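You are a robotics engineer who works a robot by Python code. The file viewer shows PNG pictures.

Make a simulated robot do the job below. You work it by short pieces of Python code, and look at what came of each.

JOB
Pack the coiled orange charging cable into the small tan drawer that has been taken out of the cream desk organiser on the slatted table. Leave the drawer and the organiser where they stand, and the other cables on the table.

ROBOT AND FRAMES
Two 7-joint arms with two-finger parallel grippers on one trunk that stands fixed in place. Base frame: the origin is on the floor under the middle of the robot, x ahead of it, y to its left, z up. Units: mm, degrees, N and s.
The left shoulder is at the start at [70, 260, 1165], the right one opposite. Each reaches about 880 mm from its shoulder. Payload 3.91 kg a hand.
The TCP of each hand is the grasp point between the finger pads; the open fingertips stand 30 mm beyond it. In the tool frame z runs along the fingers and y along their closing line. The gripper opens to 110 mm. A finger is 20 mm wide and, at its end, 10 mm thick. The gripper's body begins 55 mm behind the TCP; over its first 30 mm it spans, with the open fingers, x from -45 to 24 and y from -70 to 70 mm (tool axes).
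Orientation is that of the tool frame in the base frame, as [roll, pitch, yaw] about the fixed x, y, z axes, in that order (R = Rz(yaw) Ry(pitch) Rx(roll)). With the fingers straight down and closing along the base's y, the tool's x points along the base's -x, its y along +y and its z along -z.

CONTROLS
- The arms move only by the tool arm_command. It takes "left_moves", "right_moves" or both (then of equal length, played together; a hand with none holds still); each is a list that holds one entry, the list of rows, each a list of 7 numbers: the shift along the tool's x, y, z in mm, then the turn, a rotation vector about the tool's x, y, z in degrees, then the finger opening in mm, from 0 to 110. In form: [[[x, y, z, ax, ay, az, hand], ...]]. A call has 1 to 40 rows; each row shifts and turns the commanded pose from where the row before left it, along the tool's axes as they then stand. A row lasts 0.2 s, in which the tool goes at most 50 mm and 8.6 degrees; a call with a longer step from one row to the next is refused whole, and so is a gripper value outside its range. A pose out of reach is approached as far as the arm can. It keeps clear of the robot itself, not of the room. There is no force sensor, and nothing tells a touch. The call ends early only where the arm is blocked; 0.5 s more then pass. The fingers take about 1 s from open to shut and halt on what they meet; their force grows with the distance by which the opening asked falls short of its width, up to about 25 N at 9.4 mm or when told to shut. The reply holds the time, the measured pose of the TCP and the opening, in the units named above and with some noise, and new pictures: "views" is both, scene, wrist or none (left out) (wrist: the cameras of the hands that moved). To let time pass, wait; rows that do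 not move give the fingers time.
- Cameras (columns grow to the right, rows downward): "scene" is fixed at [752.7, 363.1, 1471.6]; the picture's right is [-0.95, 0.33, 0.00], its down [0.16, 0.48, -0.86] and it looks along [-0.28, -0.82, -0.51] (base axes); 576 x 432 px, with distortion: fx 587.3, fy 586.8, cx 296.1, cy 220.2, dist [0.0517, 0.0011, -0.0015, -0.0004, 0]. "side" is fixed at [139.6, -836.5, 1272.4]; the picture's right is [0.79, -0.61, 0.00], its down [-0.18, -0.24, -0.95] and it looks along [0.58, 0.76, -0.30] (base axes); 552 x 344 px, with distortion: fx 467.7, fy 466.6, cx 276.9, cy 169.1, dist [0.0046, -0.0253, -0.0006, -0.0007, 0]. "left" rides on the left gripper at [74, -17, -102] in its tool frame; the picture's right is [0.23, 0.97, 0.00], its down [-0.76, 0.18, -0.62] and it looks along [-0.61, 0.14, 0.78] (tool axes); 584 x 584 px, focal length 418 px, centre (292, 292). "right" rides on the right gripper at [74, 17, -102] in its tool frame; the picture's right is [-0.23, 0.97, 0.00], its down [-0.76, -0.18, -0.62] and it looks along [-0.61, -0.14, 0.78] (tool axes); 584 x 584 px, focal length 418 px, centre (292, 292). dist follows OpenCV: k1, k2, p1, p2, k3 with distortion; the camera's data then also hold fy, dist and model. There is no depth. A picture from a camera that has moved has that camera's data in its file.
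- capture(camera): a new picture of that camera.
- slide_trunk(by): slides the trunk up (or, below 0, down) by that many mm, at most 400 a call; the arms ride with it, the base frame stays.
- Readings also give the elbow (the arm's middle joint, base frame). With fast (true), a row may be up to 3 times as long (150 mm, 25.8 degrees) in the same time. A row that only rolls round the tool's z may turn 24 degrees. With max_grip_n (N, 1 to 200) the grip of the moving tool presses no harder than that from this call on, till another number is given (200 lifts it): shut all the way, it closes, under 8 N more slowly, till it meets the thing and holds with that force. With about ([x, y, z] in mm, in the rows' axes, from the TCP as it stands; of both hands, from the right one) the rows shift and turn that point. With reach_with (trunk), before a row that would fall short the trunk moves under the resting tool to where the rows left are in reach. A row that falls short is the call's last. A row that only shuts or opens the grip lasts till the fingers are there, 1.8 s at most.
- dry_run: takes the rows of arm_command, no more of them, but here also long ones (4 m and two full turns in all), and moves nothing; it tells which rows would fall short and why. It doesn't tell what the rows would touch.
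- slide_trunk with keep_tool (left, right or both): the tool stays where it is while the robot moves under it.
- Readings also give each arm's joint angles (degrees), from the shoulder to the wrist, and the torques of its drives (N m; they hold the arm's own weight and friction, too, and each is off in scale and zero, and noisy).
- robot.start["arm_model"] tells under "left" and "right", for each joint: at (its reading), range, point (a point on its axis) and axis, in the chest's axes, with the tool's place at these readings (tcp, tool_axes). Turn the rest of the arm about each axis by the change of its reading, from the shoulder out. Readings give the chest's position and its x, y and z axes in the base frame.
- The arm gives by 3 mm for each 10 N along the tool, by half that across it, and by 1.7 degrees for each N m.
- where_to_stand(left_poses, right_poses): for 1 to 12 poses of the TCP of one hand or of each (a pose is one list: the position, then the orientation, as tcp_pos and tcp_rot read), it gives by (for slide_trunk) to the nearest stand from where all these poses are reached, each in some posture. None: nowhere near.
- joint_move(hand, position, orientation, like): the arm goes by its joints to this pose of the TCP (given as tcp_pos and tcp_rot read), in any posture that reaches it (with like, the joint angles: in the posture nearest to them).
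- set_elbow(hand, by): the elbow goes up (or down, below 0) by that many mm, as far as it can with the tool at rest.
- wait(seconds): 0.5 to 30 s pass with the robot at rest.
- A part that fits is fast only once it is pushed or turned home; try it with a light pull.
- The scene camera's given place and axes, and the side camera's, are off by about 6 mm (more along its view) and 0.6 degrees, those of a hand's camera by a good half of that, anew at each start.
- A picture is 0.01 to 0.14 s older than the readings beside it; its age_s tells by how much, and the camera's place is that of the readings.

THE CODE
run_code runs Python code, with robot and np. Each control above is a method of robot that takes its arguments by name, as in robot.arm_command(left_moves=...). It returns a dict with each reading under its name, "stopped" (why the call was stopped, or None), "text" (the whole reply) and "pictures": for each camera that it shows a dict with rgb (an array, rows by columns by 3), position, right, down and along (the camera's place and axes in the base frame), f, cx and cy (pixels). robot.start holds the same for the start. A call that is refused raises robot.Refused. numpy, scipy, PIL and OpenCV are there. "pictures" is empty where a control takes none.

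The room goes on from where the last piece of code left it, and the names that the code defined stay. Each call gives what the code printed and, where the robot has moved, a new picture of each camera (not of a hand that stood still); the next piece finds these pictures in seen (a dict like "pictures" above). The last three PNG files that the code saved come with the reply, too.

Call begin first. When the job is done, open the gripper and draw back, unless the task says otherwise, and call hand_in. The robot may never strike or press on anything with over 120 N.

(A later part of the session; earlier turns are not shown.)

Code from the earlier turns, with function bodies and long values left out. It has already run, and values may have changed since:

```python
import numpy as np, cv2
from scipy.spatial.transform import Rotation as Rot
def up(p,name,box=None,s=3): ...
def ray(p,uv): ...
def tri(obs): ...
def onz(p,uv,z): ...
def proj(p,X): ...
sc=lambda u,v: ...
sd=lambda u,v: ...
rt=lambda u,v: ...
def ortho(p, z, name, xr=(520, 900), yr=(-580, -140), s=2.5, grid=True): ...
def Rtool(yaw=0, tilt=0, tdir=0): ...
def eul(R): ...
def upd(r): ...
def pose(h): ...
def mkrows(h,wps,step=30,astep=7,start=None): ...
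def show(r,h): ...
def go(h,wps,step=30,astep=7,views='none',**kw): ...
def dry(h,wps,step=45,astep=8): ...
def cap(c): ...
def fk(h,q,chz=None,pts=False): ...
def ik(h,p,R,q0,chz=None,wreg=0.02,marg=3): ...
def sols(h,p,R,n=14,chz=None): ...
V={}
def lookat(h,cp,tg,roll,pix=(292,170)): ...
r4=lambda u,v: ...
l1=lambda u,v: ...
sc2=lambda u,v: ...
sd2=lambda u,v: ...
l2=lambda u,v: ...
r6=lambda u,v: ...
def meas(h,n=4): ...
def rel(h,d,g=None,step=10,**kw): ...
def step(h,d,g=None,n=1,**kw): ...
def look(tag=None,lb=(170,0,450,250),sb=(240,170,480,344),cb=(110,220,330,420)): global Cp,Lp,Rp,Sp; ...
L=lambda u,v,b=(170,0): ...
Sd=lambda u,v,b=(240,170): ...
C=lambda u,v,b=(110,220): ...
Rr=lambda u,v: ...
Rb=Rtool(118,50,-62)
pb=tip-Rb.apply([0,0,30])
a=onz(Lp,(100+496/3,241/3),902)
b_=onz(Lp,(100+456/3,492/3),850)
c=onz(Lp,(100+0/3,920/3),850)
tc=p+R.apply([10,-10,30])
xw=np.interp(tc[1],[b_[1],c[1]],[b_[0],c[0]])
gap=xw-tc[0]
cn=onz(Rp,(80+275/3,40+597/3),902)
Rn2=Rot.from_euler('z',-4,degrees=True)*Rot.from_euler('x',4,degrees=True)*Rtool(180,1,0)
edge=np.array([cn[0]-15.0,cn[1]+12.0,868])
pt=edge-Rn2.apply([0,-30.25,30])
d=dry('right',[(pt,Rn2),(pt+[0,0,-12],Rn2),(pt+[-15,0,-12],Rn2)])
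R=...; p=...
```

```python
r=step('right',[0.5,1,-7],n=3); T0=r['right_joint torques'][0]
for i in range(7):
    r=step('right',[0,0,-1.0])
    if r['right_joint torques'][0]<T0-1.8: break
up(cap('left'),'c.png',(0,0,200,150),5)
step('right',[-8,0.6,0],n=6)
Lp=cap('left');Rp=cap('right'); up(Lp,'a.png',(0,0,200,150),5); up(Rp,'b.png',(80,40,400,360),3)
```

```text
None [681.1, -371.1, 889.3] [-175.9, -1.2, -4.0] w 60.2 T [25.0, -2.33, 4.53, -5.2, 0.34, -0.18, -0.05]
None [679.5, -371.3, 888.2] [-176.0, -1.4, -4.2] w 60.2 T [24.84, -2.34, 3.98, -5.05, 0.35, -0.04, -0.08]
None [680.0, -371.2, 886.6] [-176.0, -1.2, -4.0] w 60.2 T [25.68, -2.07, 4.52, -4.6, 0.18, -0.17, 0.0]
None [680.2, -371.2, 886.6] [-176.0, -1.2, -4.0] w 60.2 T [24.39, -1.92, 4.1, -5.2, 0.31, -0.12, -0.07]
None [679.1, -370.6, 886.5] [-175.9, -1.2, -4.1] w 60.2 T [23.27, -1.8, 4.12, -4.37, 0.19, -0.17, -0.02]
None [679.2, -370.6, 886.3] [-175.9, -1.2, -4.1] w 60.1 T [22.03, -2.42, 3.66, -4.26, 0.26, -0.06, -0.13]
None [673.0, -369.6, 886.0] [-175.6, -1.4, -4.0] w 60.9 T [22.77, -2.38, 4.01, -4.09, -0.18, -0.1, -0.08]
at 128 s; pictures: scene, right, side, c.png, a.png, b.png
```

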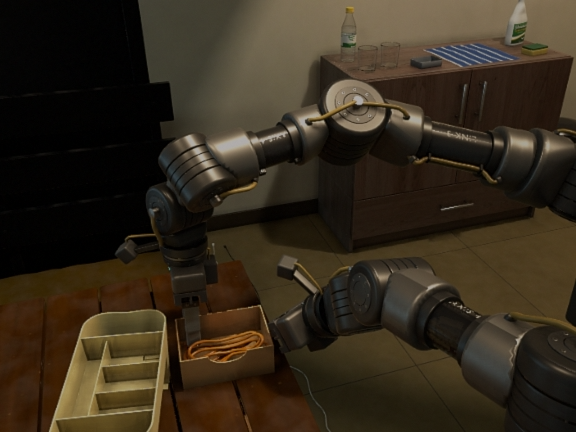

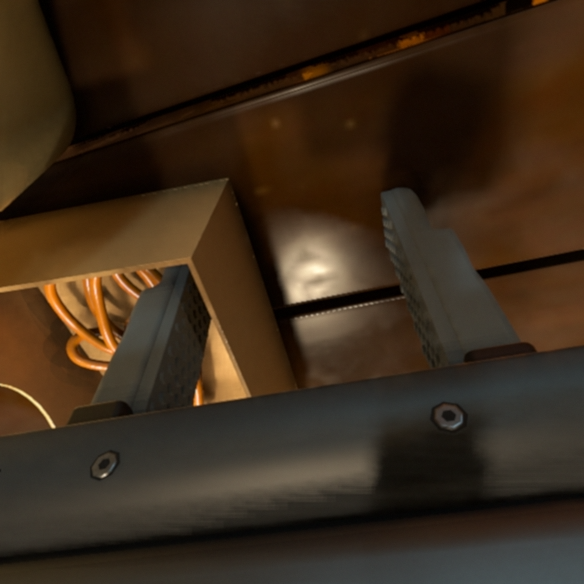

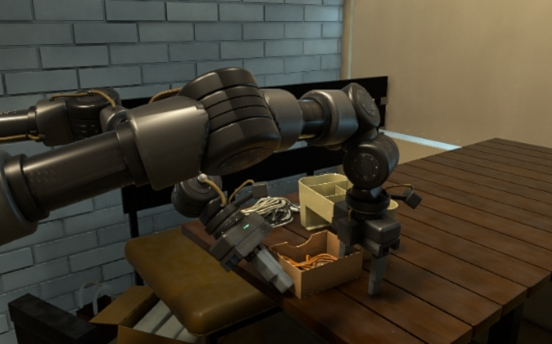

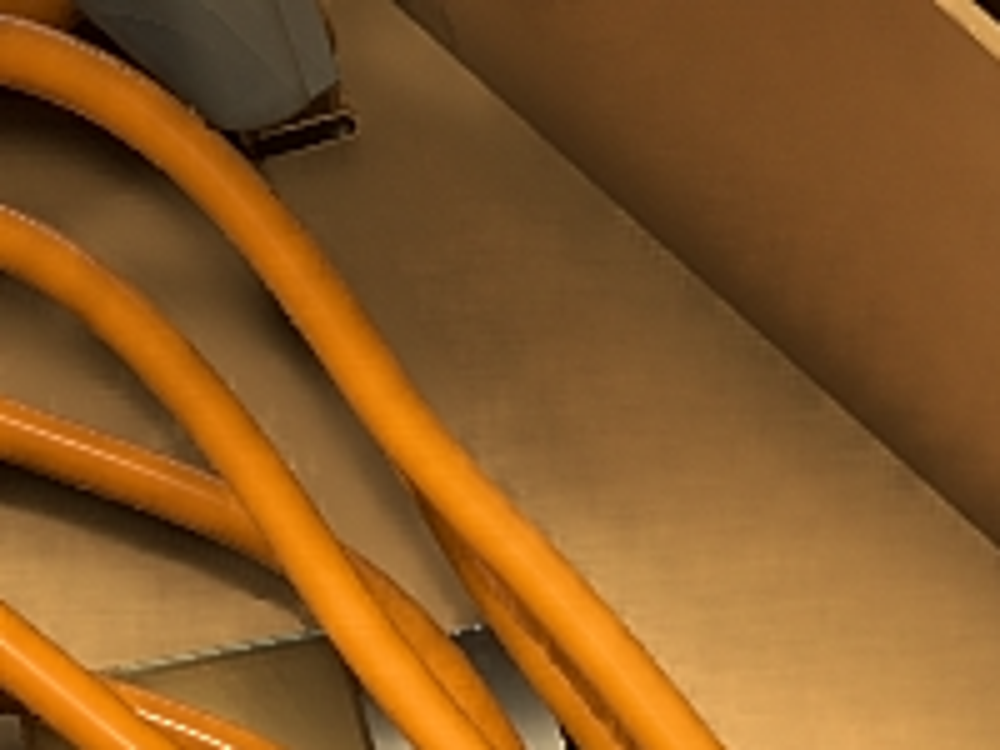

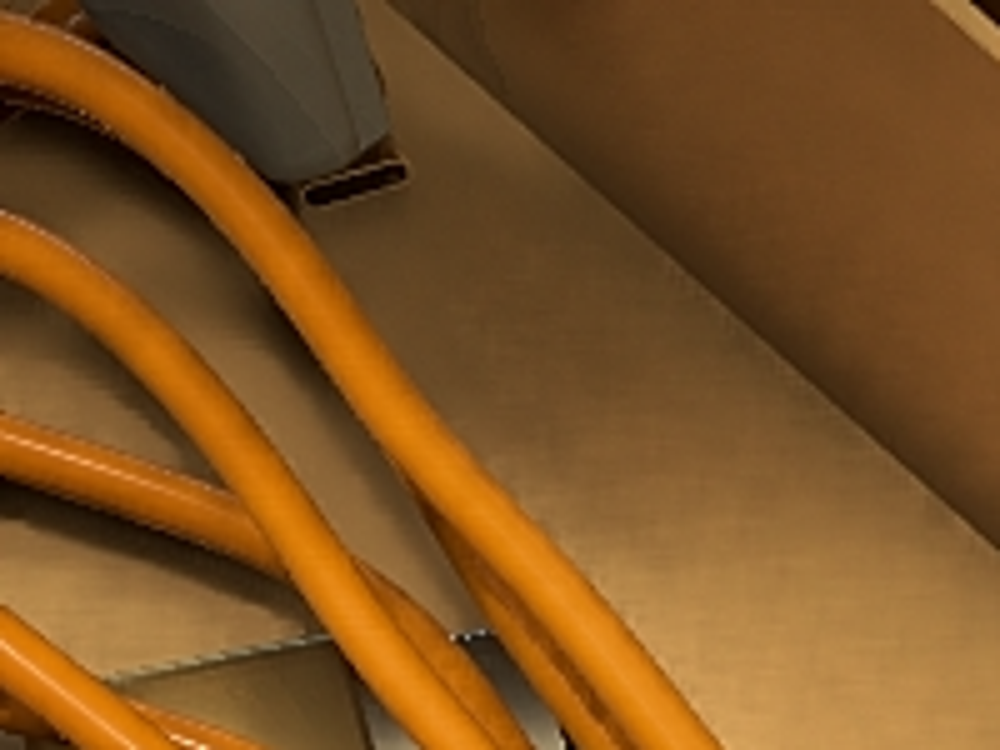

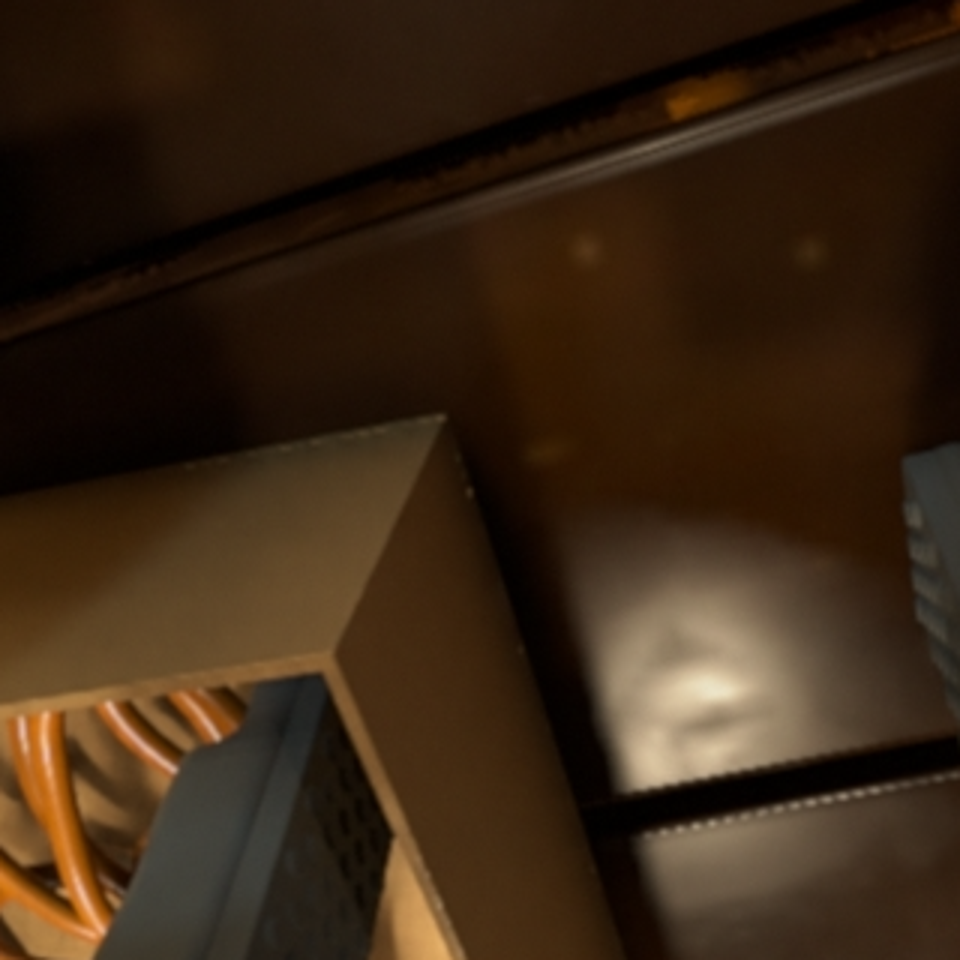

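```python
step('right',[-10,3,0],n=7)
up(cap('left'),'c.png',(0,0,200,150),5)
step('right',[0,0,6],n=3)
step('right',[0,0,60],n=10)
step('left',[-12,0,0],n=4)
Lp=cap('left');Rp=cap('right'); up(Lp,'a.png',(0,0,384,400),3); up(Rp,'b.png',(80,40,400,360),3)
```

```text
None [663.0, -367.9, 886.1] [-175.6, -1.5, -4.2] w 60.4 T [21.4, -2.16, 4.64, -2.92, -0.24, -0.11, -0.05]
None [661.3, -367.2, 890.0] [-176.1, -1.3, -4.2] w 60.4 T [24.18, -3.29, 5.22, -4.51, 0.14, -0.02, -0.09]
None [661.7, -365.9, 950.7] [-176.1, -1.3, -4.1] w 60.4 T [24.27, -2.87, 5.07, -4.71, 0.2, -0.16, -0.02]
None [538.0, -298.2, 884.2] [-179.7, -49.9, -62.1] w 0.0 T [14.7, 0.23, 11.34, -1.26, 1.36, -0.42, 0.13]
at 134 s; pictures: scene, right, left, side, c.png, a.png, b.png
```

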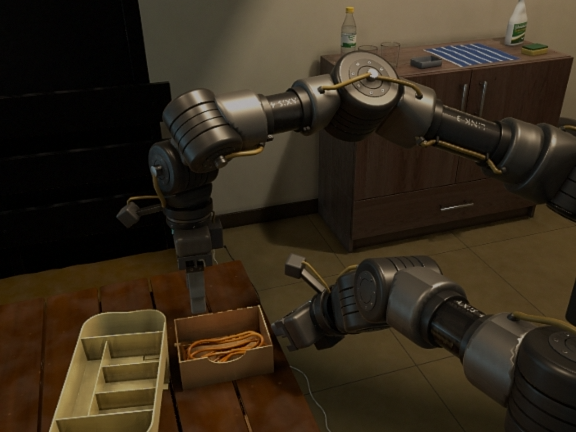

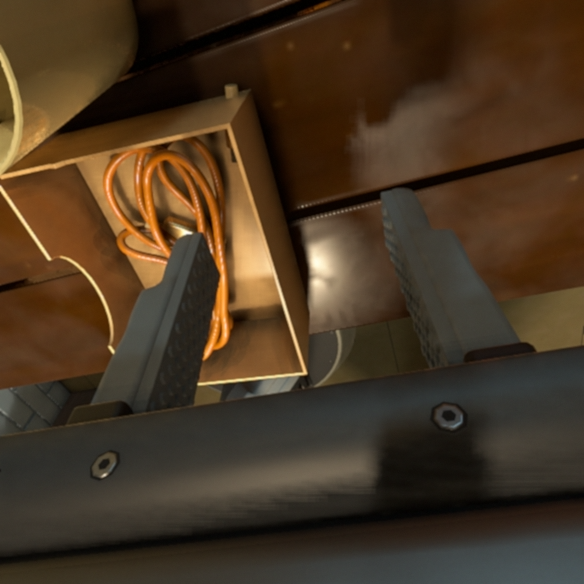

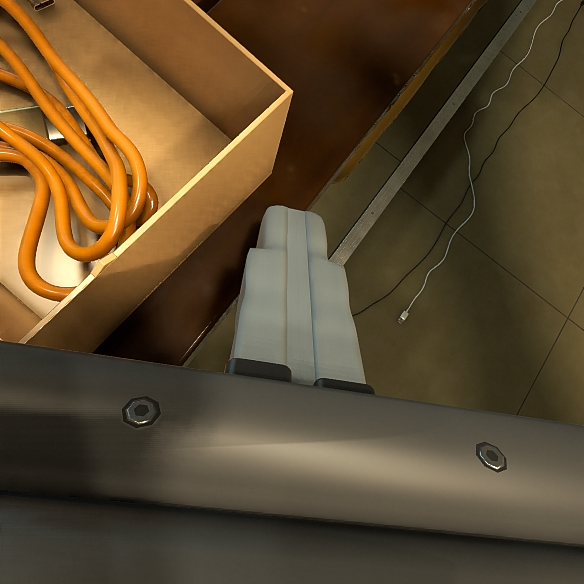

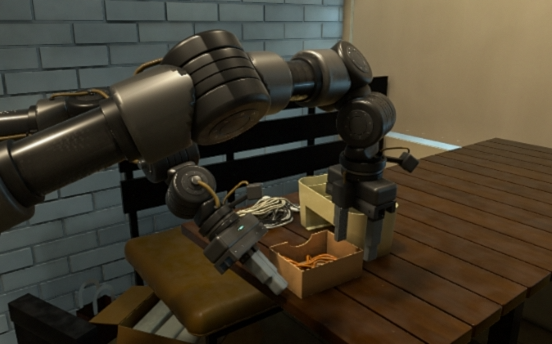

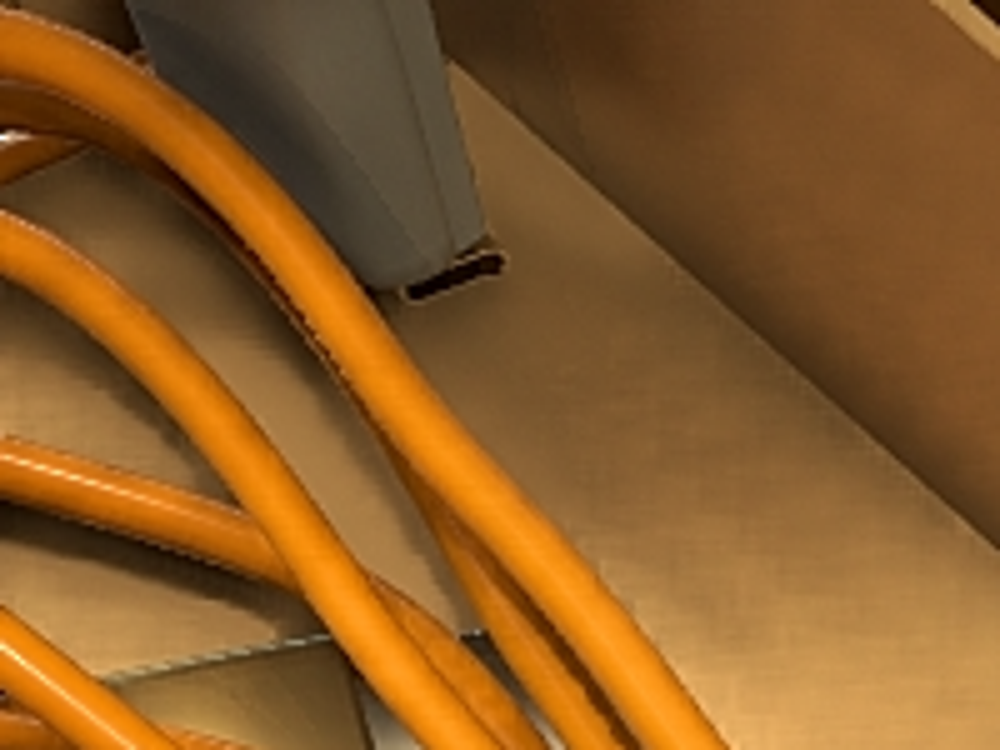

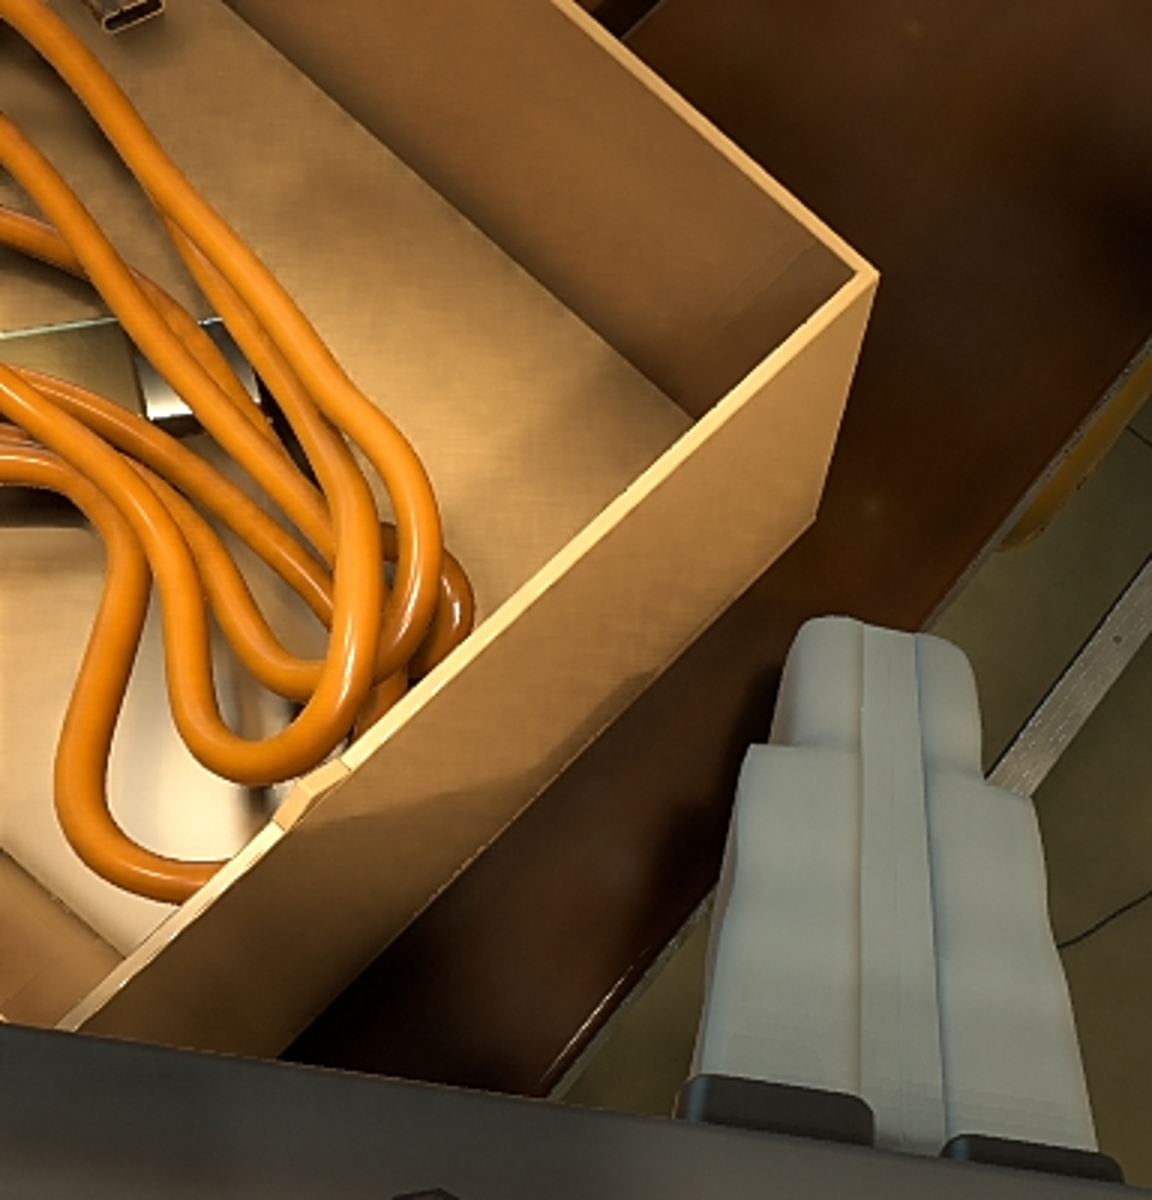

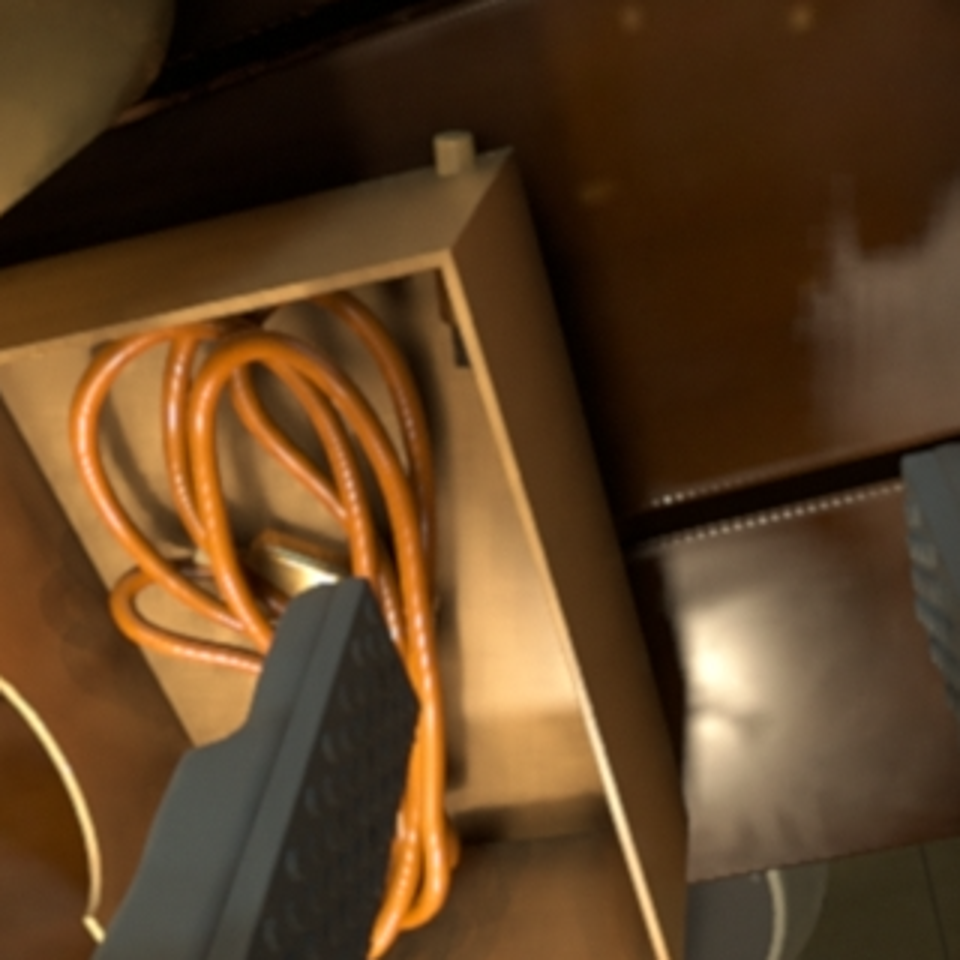

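```python
t_old=onz(V['b4']['left'],(64,25),855); t_new=onz(Lp,(44,6),855); print(t_old,t_new)
cn=onz(Rp,(80+448/3,40+256/3),902); print('corner',cn)
step('left',[12.5,0,0],n=5)
edge=np.array([683.0,-341.0,868]); pt=edge-Rn2.apply([0,-30.25,30])
go('right',[(pt+[-1,1,50],Rn2),(pt,Rn2)],step=5)
p,R=pose('right'); print('pad edge',(p+R.apply([0,-30.25,30])).round(1))
r=step('right',[0,0,-6],n=3); T0=r['right_joint torques'][0]
up(cap('right'),'b.png',(80,40,400,360),3)
for i in range(8):
    r=step('right',[0,0,-1.0])
    if r['right_joint torques'][0]<T0-1.8: break
up(cap('left'),'c.png',(0,0,200,150),5)
```

```text
[ 676.8 -332.6  855. ] [ 676.1 -333.2  855. ]
corner [ 698.6 -350.6  902. ]
None [549.6, -298.9, 882.9] [-179.7, -49.9, -62.1] w 0.0 T [14.73, 1.64, 10.52, -1.4, 1.57, -0.39, 0.03]
right t 138.8 stop None [680.8, -373.9, 895.4] [-175.8, -0.7, -4.1] w 60.4 J [110.0, 18.9, -139.3, 43.6, -69.9, 46.7, -60.7] elb [419.6, -367.4, 1167.2]
pad edge [ 683.5 -341.6  867.7]
None [680.1, -375.4, 889.2] [-175.8, -0.7, -4.0] w 60.4 T [25.69, -1.9, 4.09, -5.16, 0.18, -0.19, -0.04]
None [681.2, -374.6, 888.6] [-175.8, -0.7, -4.0] w 60.4 T [25.16, -1.77, 4.18, -4.98, 0.26, -0.22, -0.01]
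None [681.4, -374.9, 888.2] [-175.8, -0.7, -4.1] w 60.4 T [24.79, -3.13, 3.96, -5.49, 0.28, -0.1, -0.05]
None [679.8, -375.0, 886.8] [-175.8, -0.7, -4.0] w 60.4 T [24.68, -2.48, 3.97, -5.39, 0.34, -0.12, -0.07]
None [679.4, -374.3, 887.0] [-175.7, -0.7, -4.0] w 60.4 T [23.36, -1.9, 4.06, -4.57, 0.03, -0.14, -0.02]
at 142 s; pictures: scene, right, left, side, b.png, c.png
```

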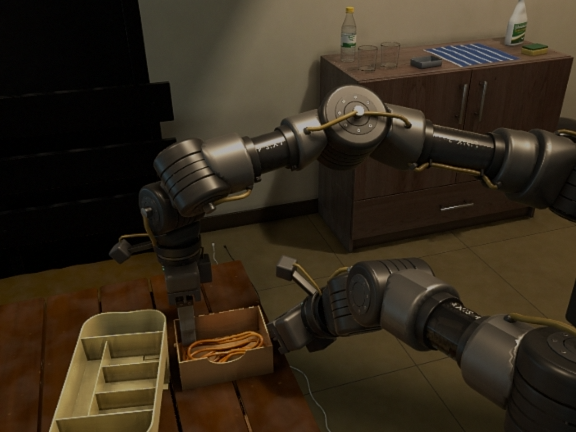

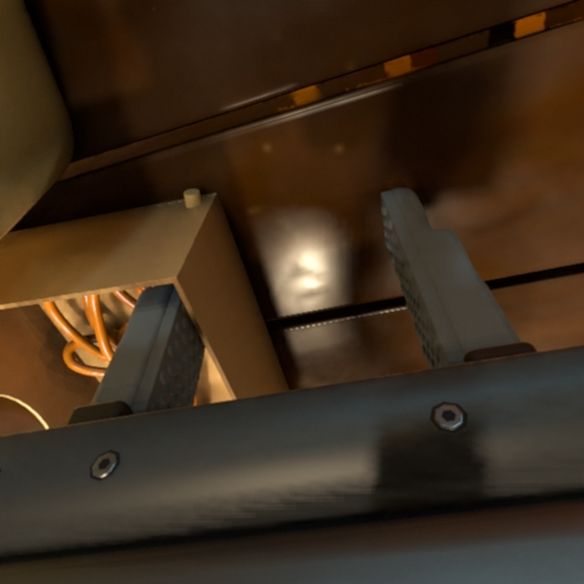

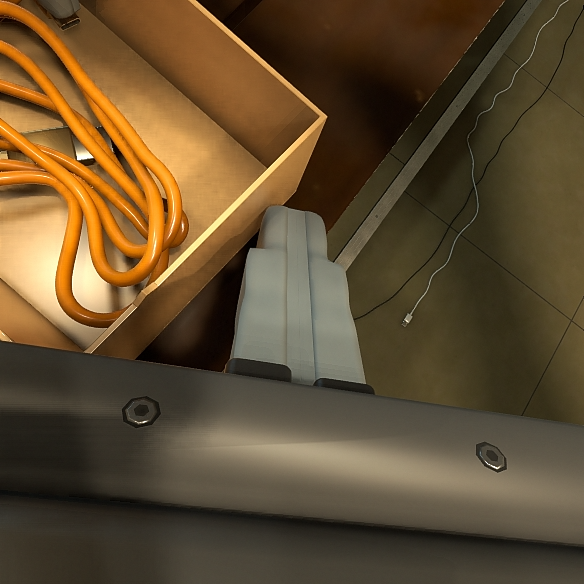

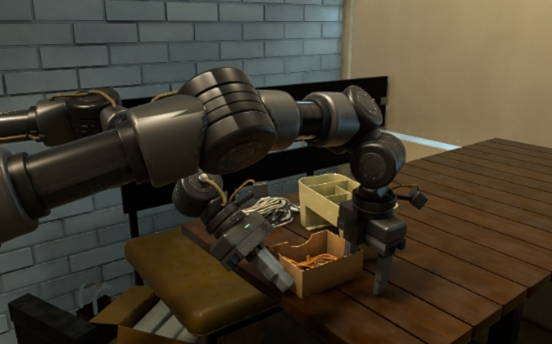

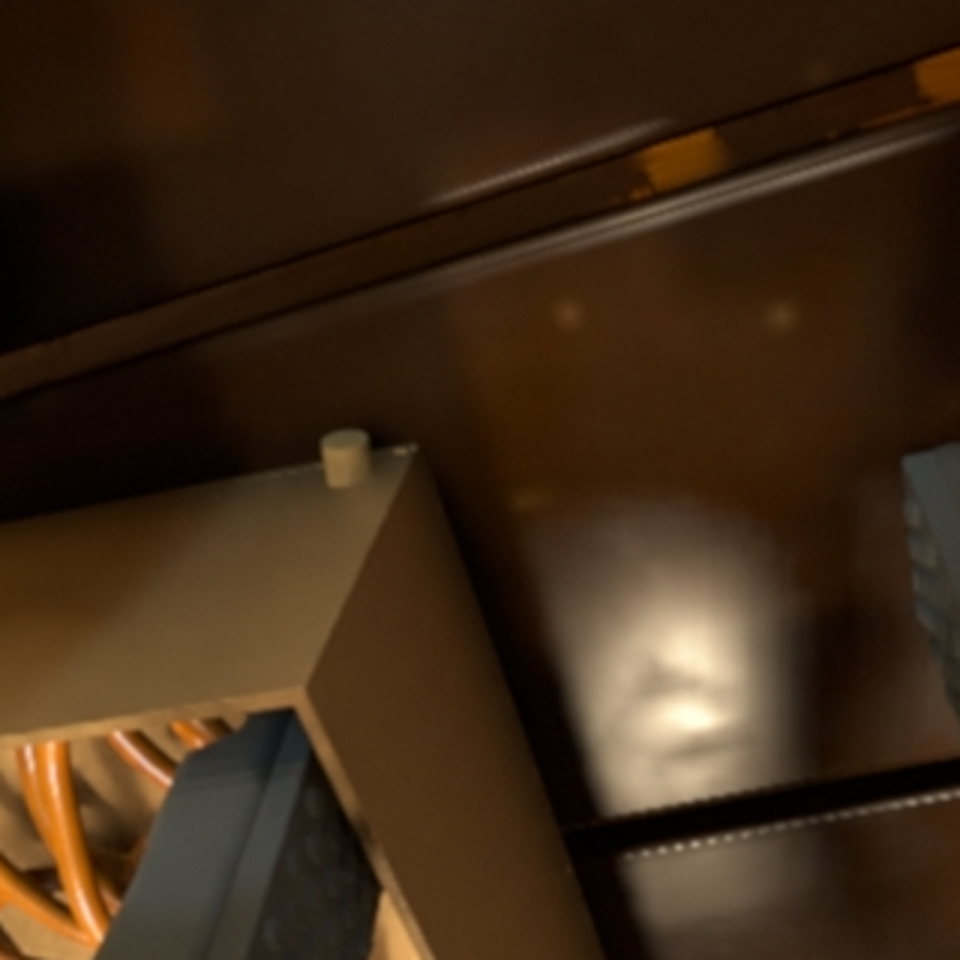

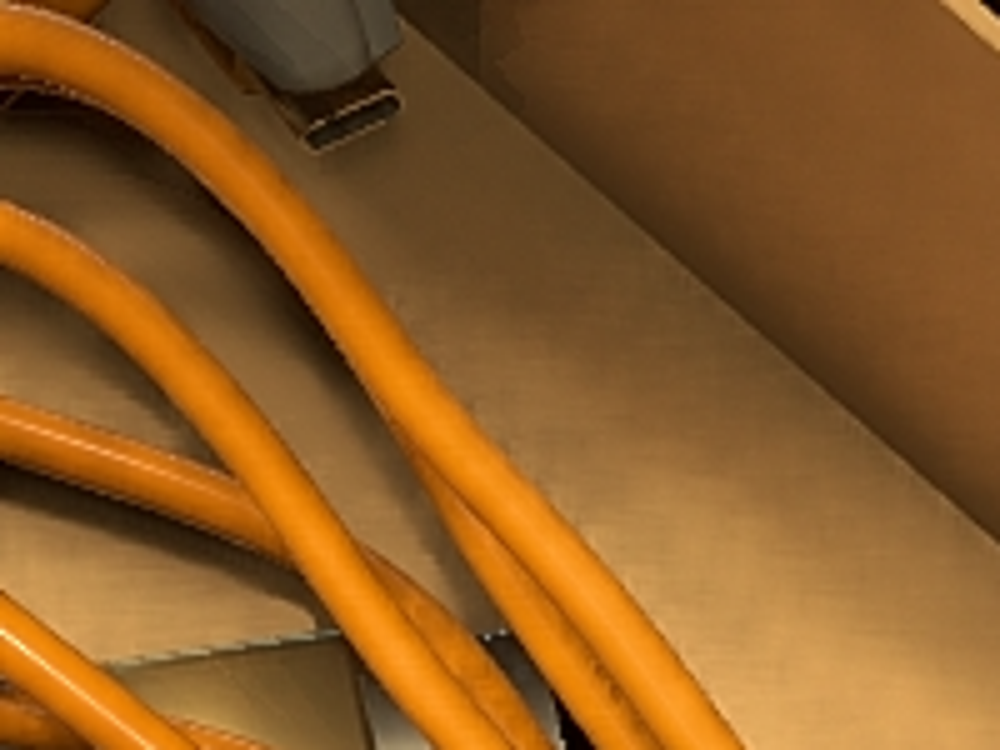

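```python
step('right',[0,0,-0.5])
step('right',[-15,2,0],n=8)
up(cap('left'),'a.png',(0,0,240,180),4)
step('right',[-15,2,0],n=8)
up(cap('left'),'c.png',(0,0,240,180),4); up(cap('right'),'b.png',(80,40,400,360),3)
```

```text
None [679.3, -374.3, 886.9] [-175.7, -0.7, -4.1] w 60.4 T [23.42, -1.99, 3.67, -4.74, 0.09, -0.06, -0.09]
None [665.9, -372.2, 886.6] [-175.6, -0.8, -4.2] w 60.4 T [22.73, -3.08, 4.95, -3.59, -0.13, -0.08, -0.08]
None [649.2, -371.1, 886.4] [-175.6, -0.8, -4.2] w 60.4 T [21.92, -3.11, 5.26, -3.43, -0.07, -0.03, -0.04]
at 146 s; pictures: scene, right, side, a.png, c.png, b.png
```

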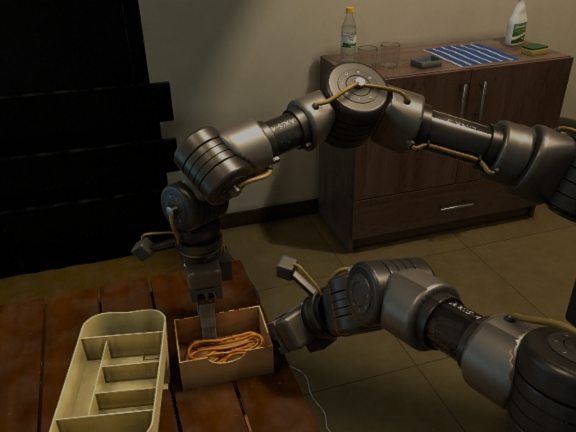

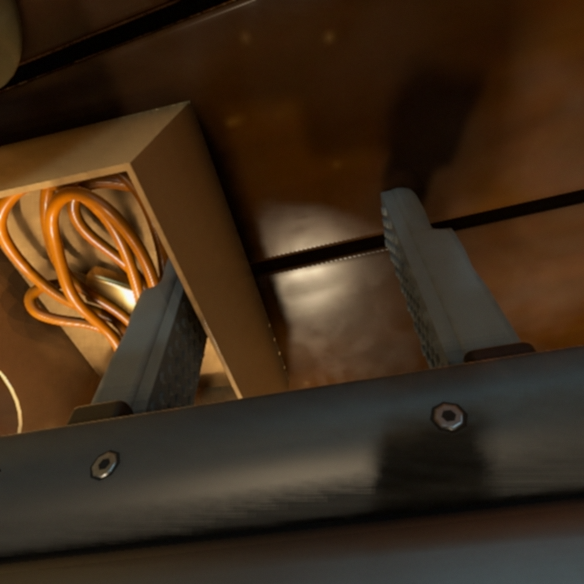

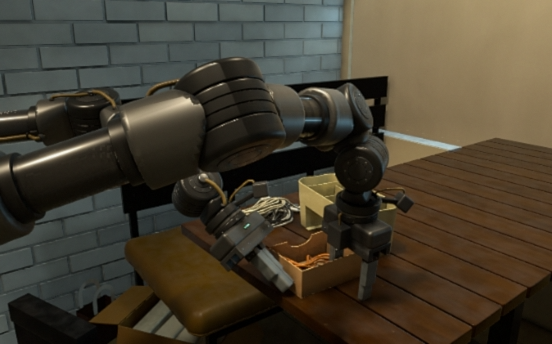

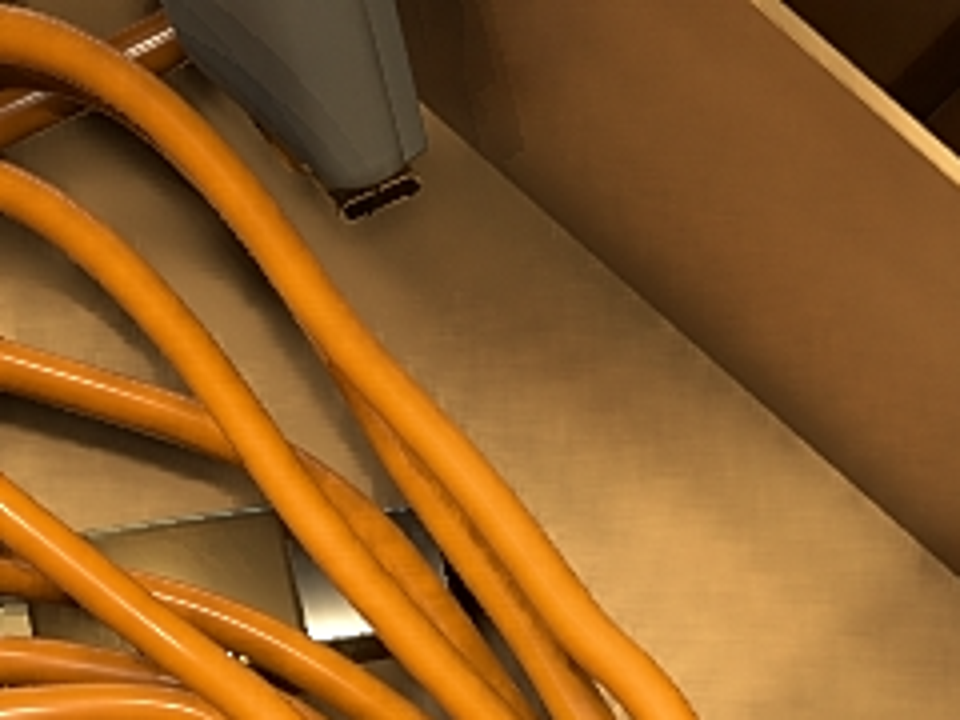

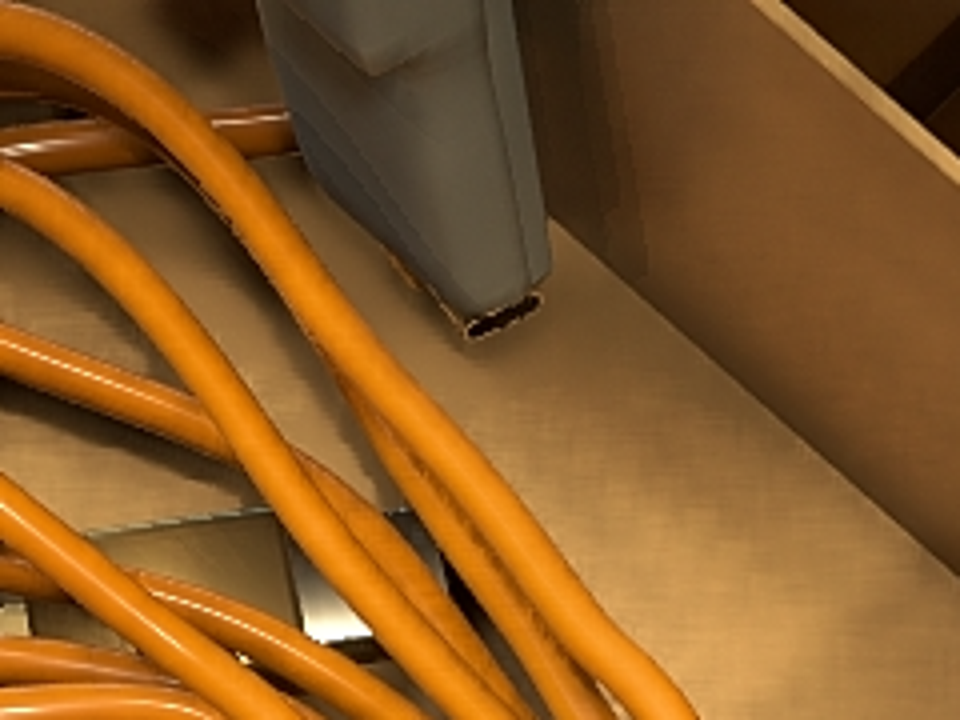

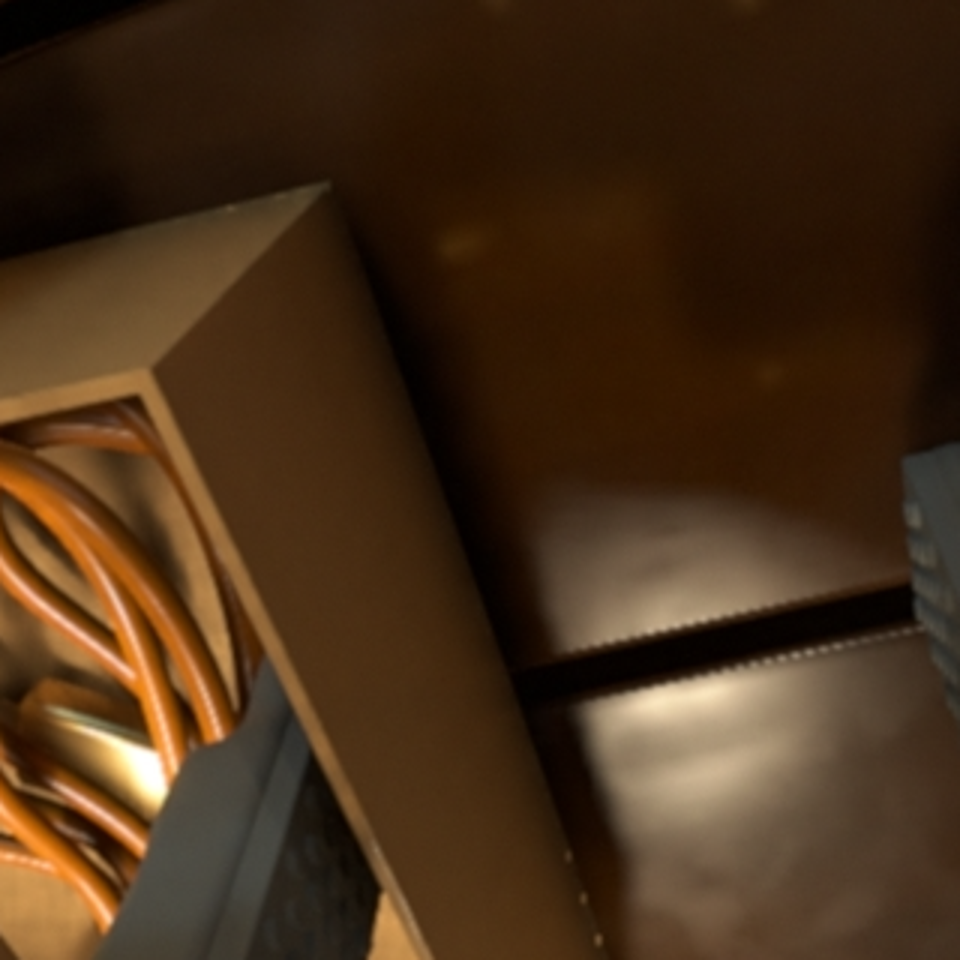

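```python
step('right',[-28,2.0,0.2],n=14)
robot.wait(seconds=5)
up(cap('left'),'a.png',(0,0,300,240),3)
for i in range(4): step('right',[0,0,0.6])
step('right',[0,0,10],n=5)
robot.wait(seconds=2)
up(cap('left'),'c.png',(0,0,300,240),3); up(cap('right'),'b.png',(40,20,360,340),3)
```

```text
None [623.1, -368.4, 887.1] [-175.6, -0.9, -4.1] w 60.4 T [20.98, -3.27, 5.98, -2.81, -0.1, -0.04, -0.07]
None [623.4, -368.9, 887.2] [-175.7, -0.8, -4.1] w 60.4 T [21.65, -3.92, 6.34, -3.38, 0.29, -0.26, 0.01]
None [623.4, -368.5, 886.5] [-175.7, -0.8, -4.0] w 60.4 T [21.64, -3.69, 6.57, -3.86, 0.31, -0.25, -0.04]
None [623.4, -368.1, 886.7] [-175.8, -0.8, -4.0] w 60.4 T [22.54, -4.54, 6.64, -4.3, 0.16, -0.1, -0.06]
None [621.9, -367.7, 888.3] [-175.8, -0.8, -4.0] w 60.4 T [22.79, -3.43, 7.02, -3.58, 0.19, -0.21, -0.03]
None [621.1, -368.6, 896.9] [-175.8, -0.8, -4.0] w 60.4 T [22.28, -3.79, 6.57, -4.24, 0.35, -0.07, -0.09]
at 160 s; pictures: scene, right, side, a.png, c.png, b.png
```

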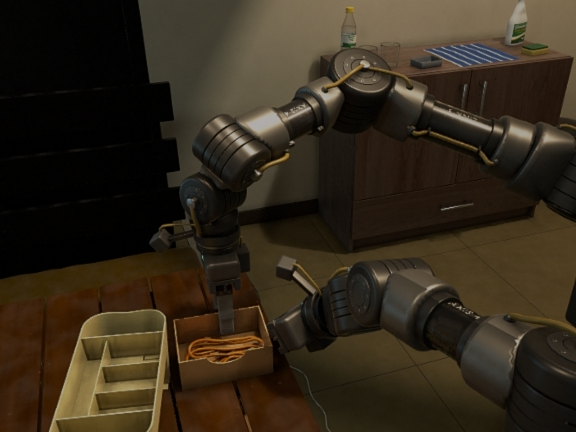

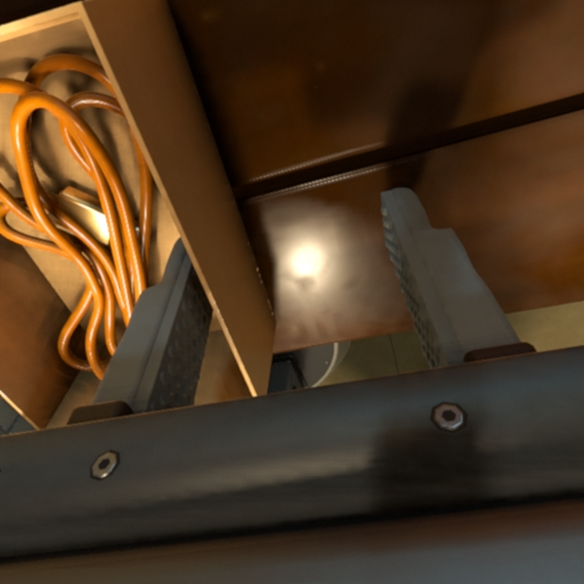

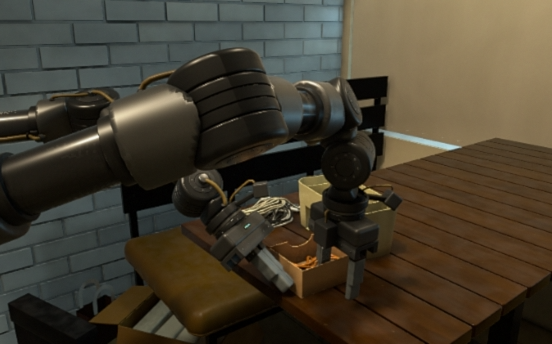

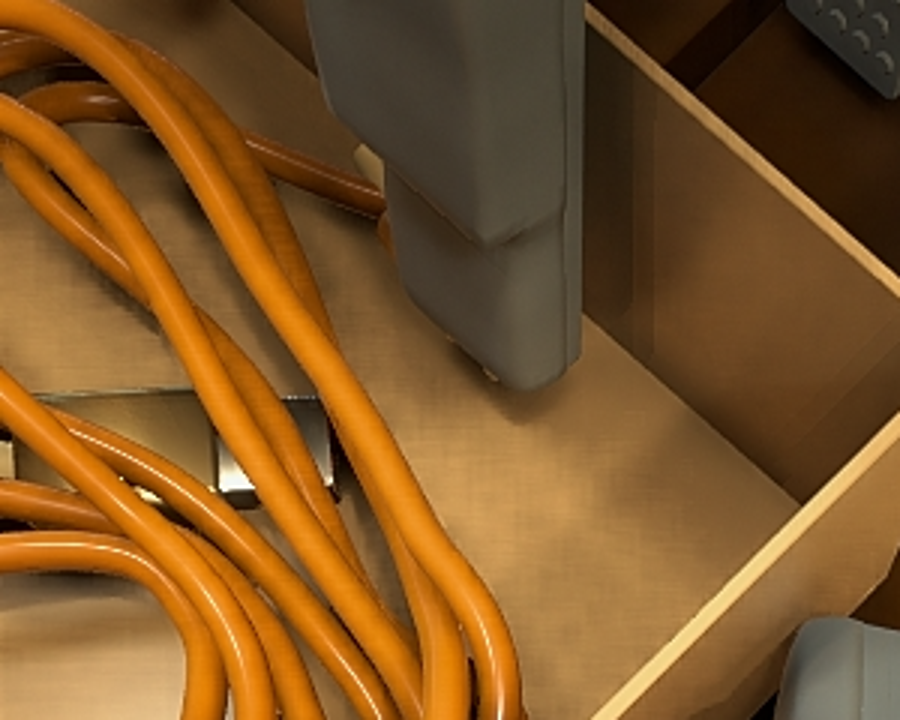

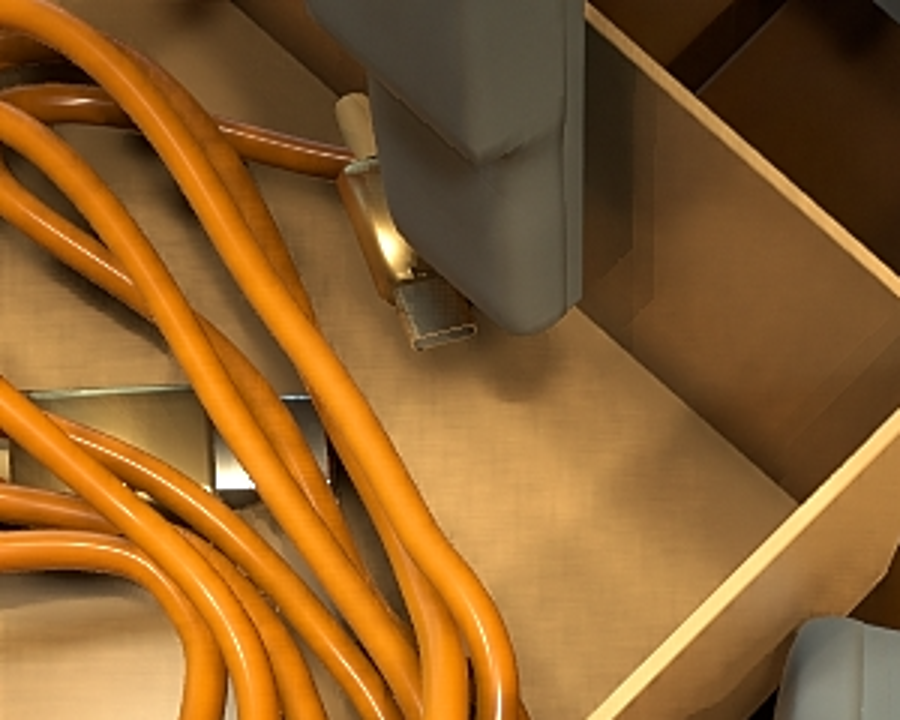

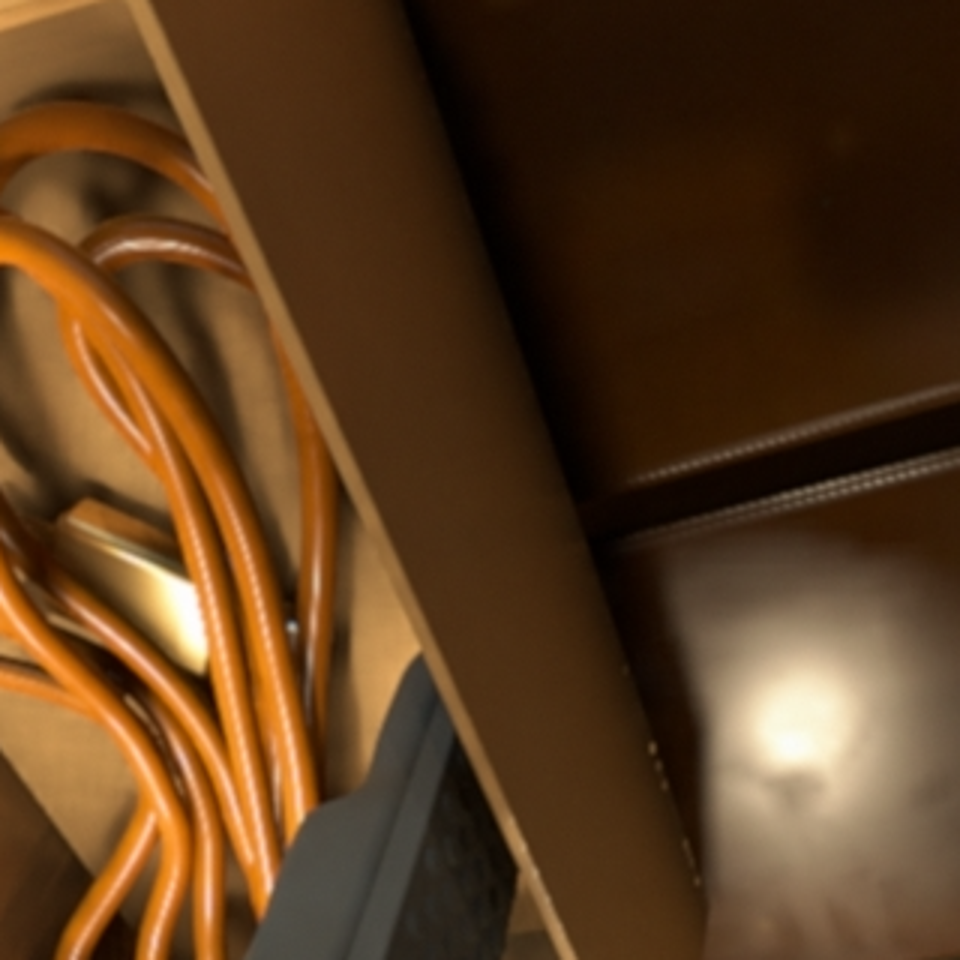

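```python
step('right',[0,0,65],n=10)
up(cap('right'),'c.png',(60,0,400,340),3)
step('left',[-20,0,2],n=5)
p,R=lookat('left',[545,10,1130],[638,-298,900],-120,(292,170))
wL=[(pb+[-40,10,45],Rb),([505,-170,1000],Rtool(115,60,-65)),(p,R)]
d=dry('left',wL)
if 'every row' in d['text']: go('left',wL,step=15,astep=4)
go('right',[([630,-340,985],Rtool(176,12,-4)),([638,-300,990],Rtool(176,20,-4))],step=12,astep=4)
step('right',[0,0,0],g=110); step('left',[0,0,0],g=110)
robot.wait(seconds=3)
Lp,Rp=cap('left'),cap('right'); up(Lp,'a.png',(160,30,440,300),4); up(Rp,'b.png',(120,20,480,380),3)
```

```text
None [621.1, -367.9, 962.5] [-175.8, -0.8, -4.0] w 60.4 T [21.66, -4.96, 5.76, -4.51, 0.21, -0.12, -0.04]
None [530.1, -299.4, 885.2] [-179.7, -49.8, -62.2] w 0.0 T [15.0, 0.71, 10.53, -1.85, 1.5, -0.35, 0.06]
9 every row is in reach
left t 168.1 stop None [564.0, -73.7, 1032.8] [-178.7, -76.2, -68.9] w 0.0 J [94.1, 25.9, -89.3, 108.7, -16.6, -13.6, -82.3] elb [422.1, 394.9, 1089.6]
right t 170.2 stop None [637.1, -300.3, 992.2] [-179.8, -19.9, -4.2] w 60.4 J [126.7, 30.8, -122.1, 87.9, -68.4, 14.4, -30.2] elb [351.7, -432.7, 1251.9]
None [637.4, -300.4, 991.8] [-179.8, -19.9, -4.2] w 110.3 T [20.39, -4.13, 7.51, -4.49, 0.48, -0.48, -0.06]
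None [564.4, -73.7, 1034.1] [-178.9, -76.1, -68.8] w 109.6 T [16.09, -1.19, 12.86, -0.57, 2.2, -0.13, 0.03]
at 176 s; pictures: scene, right, left, side, c.png, a.png, b.png
```

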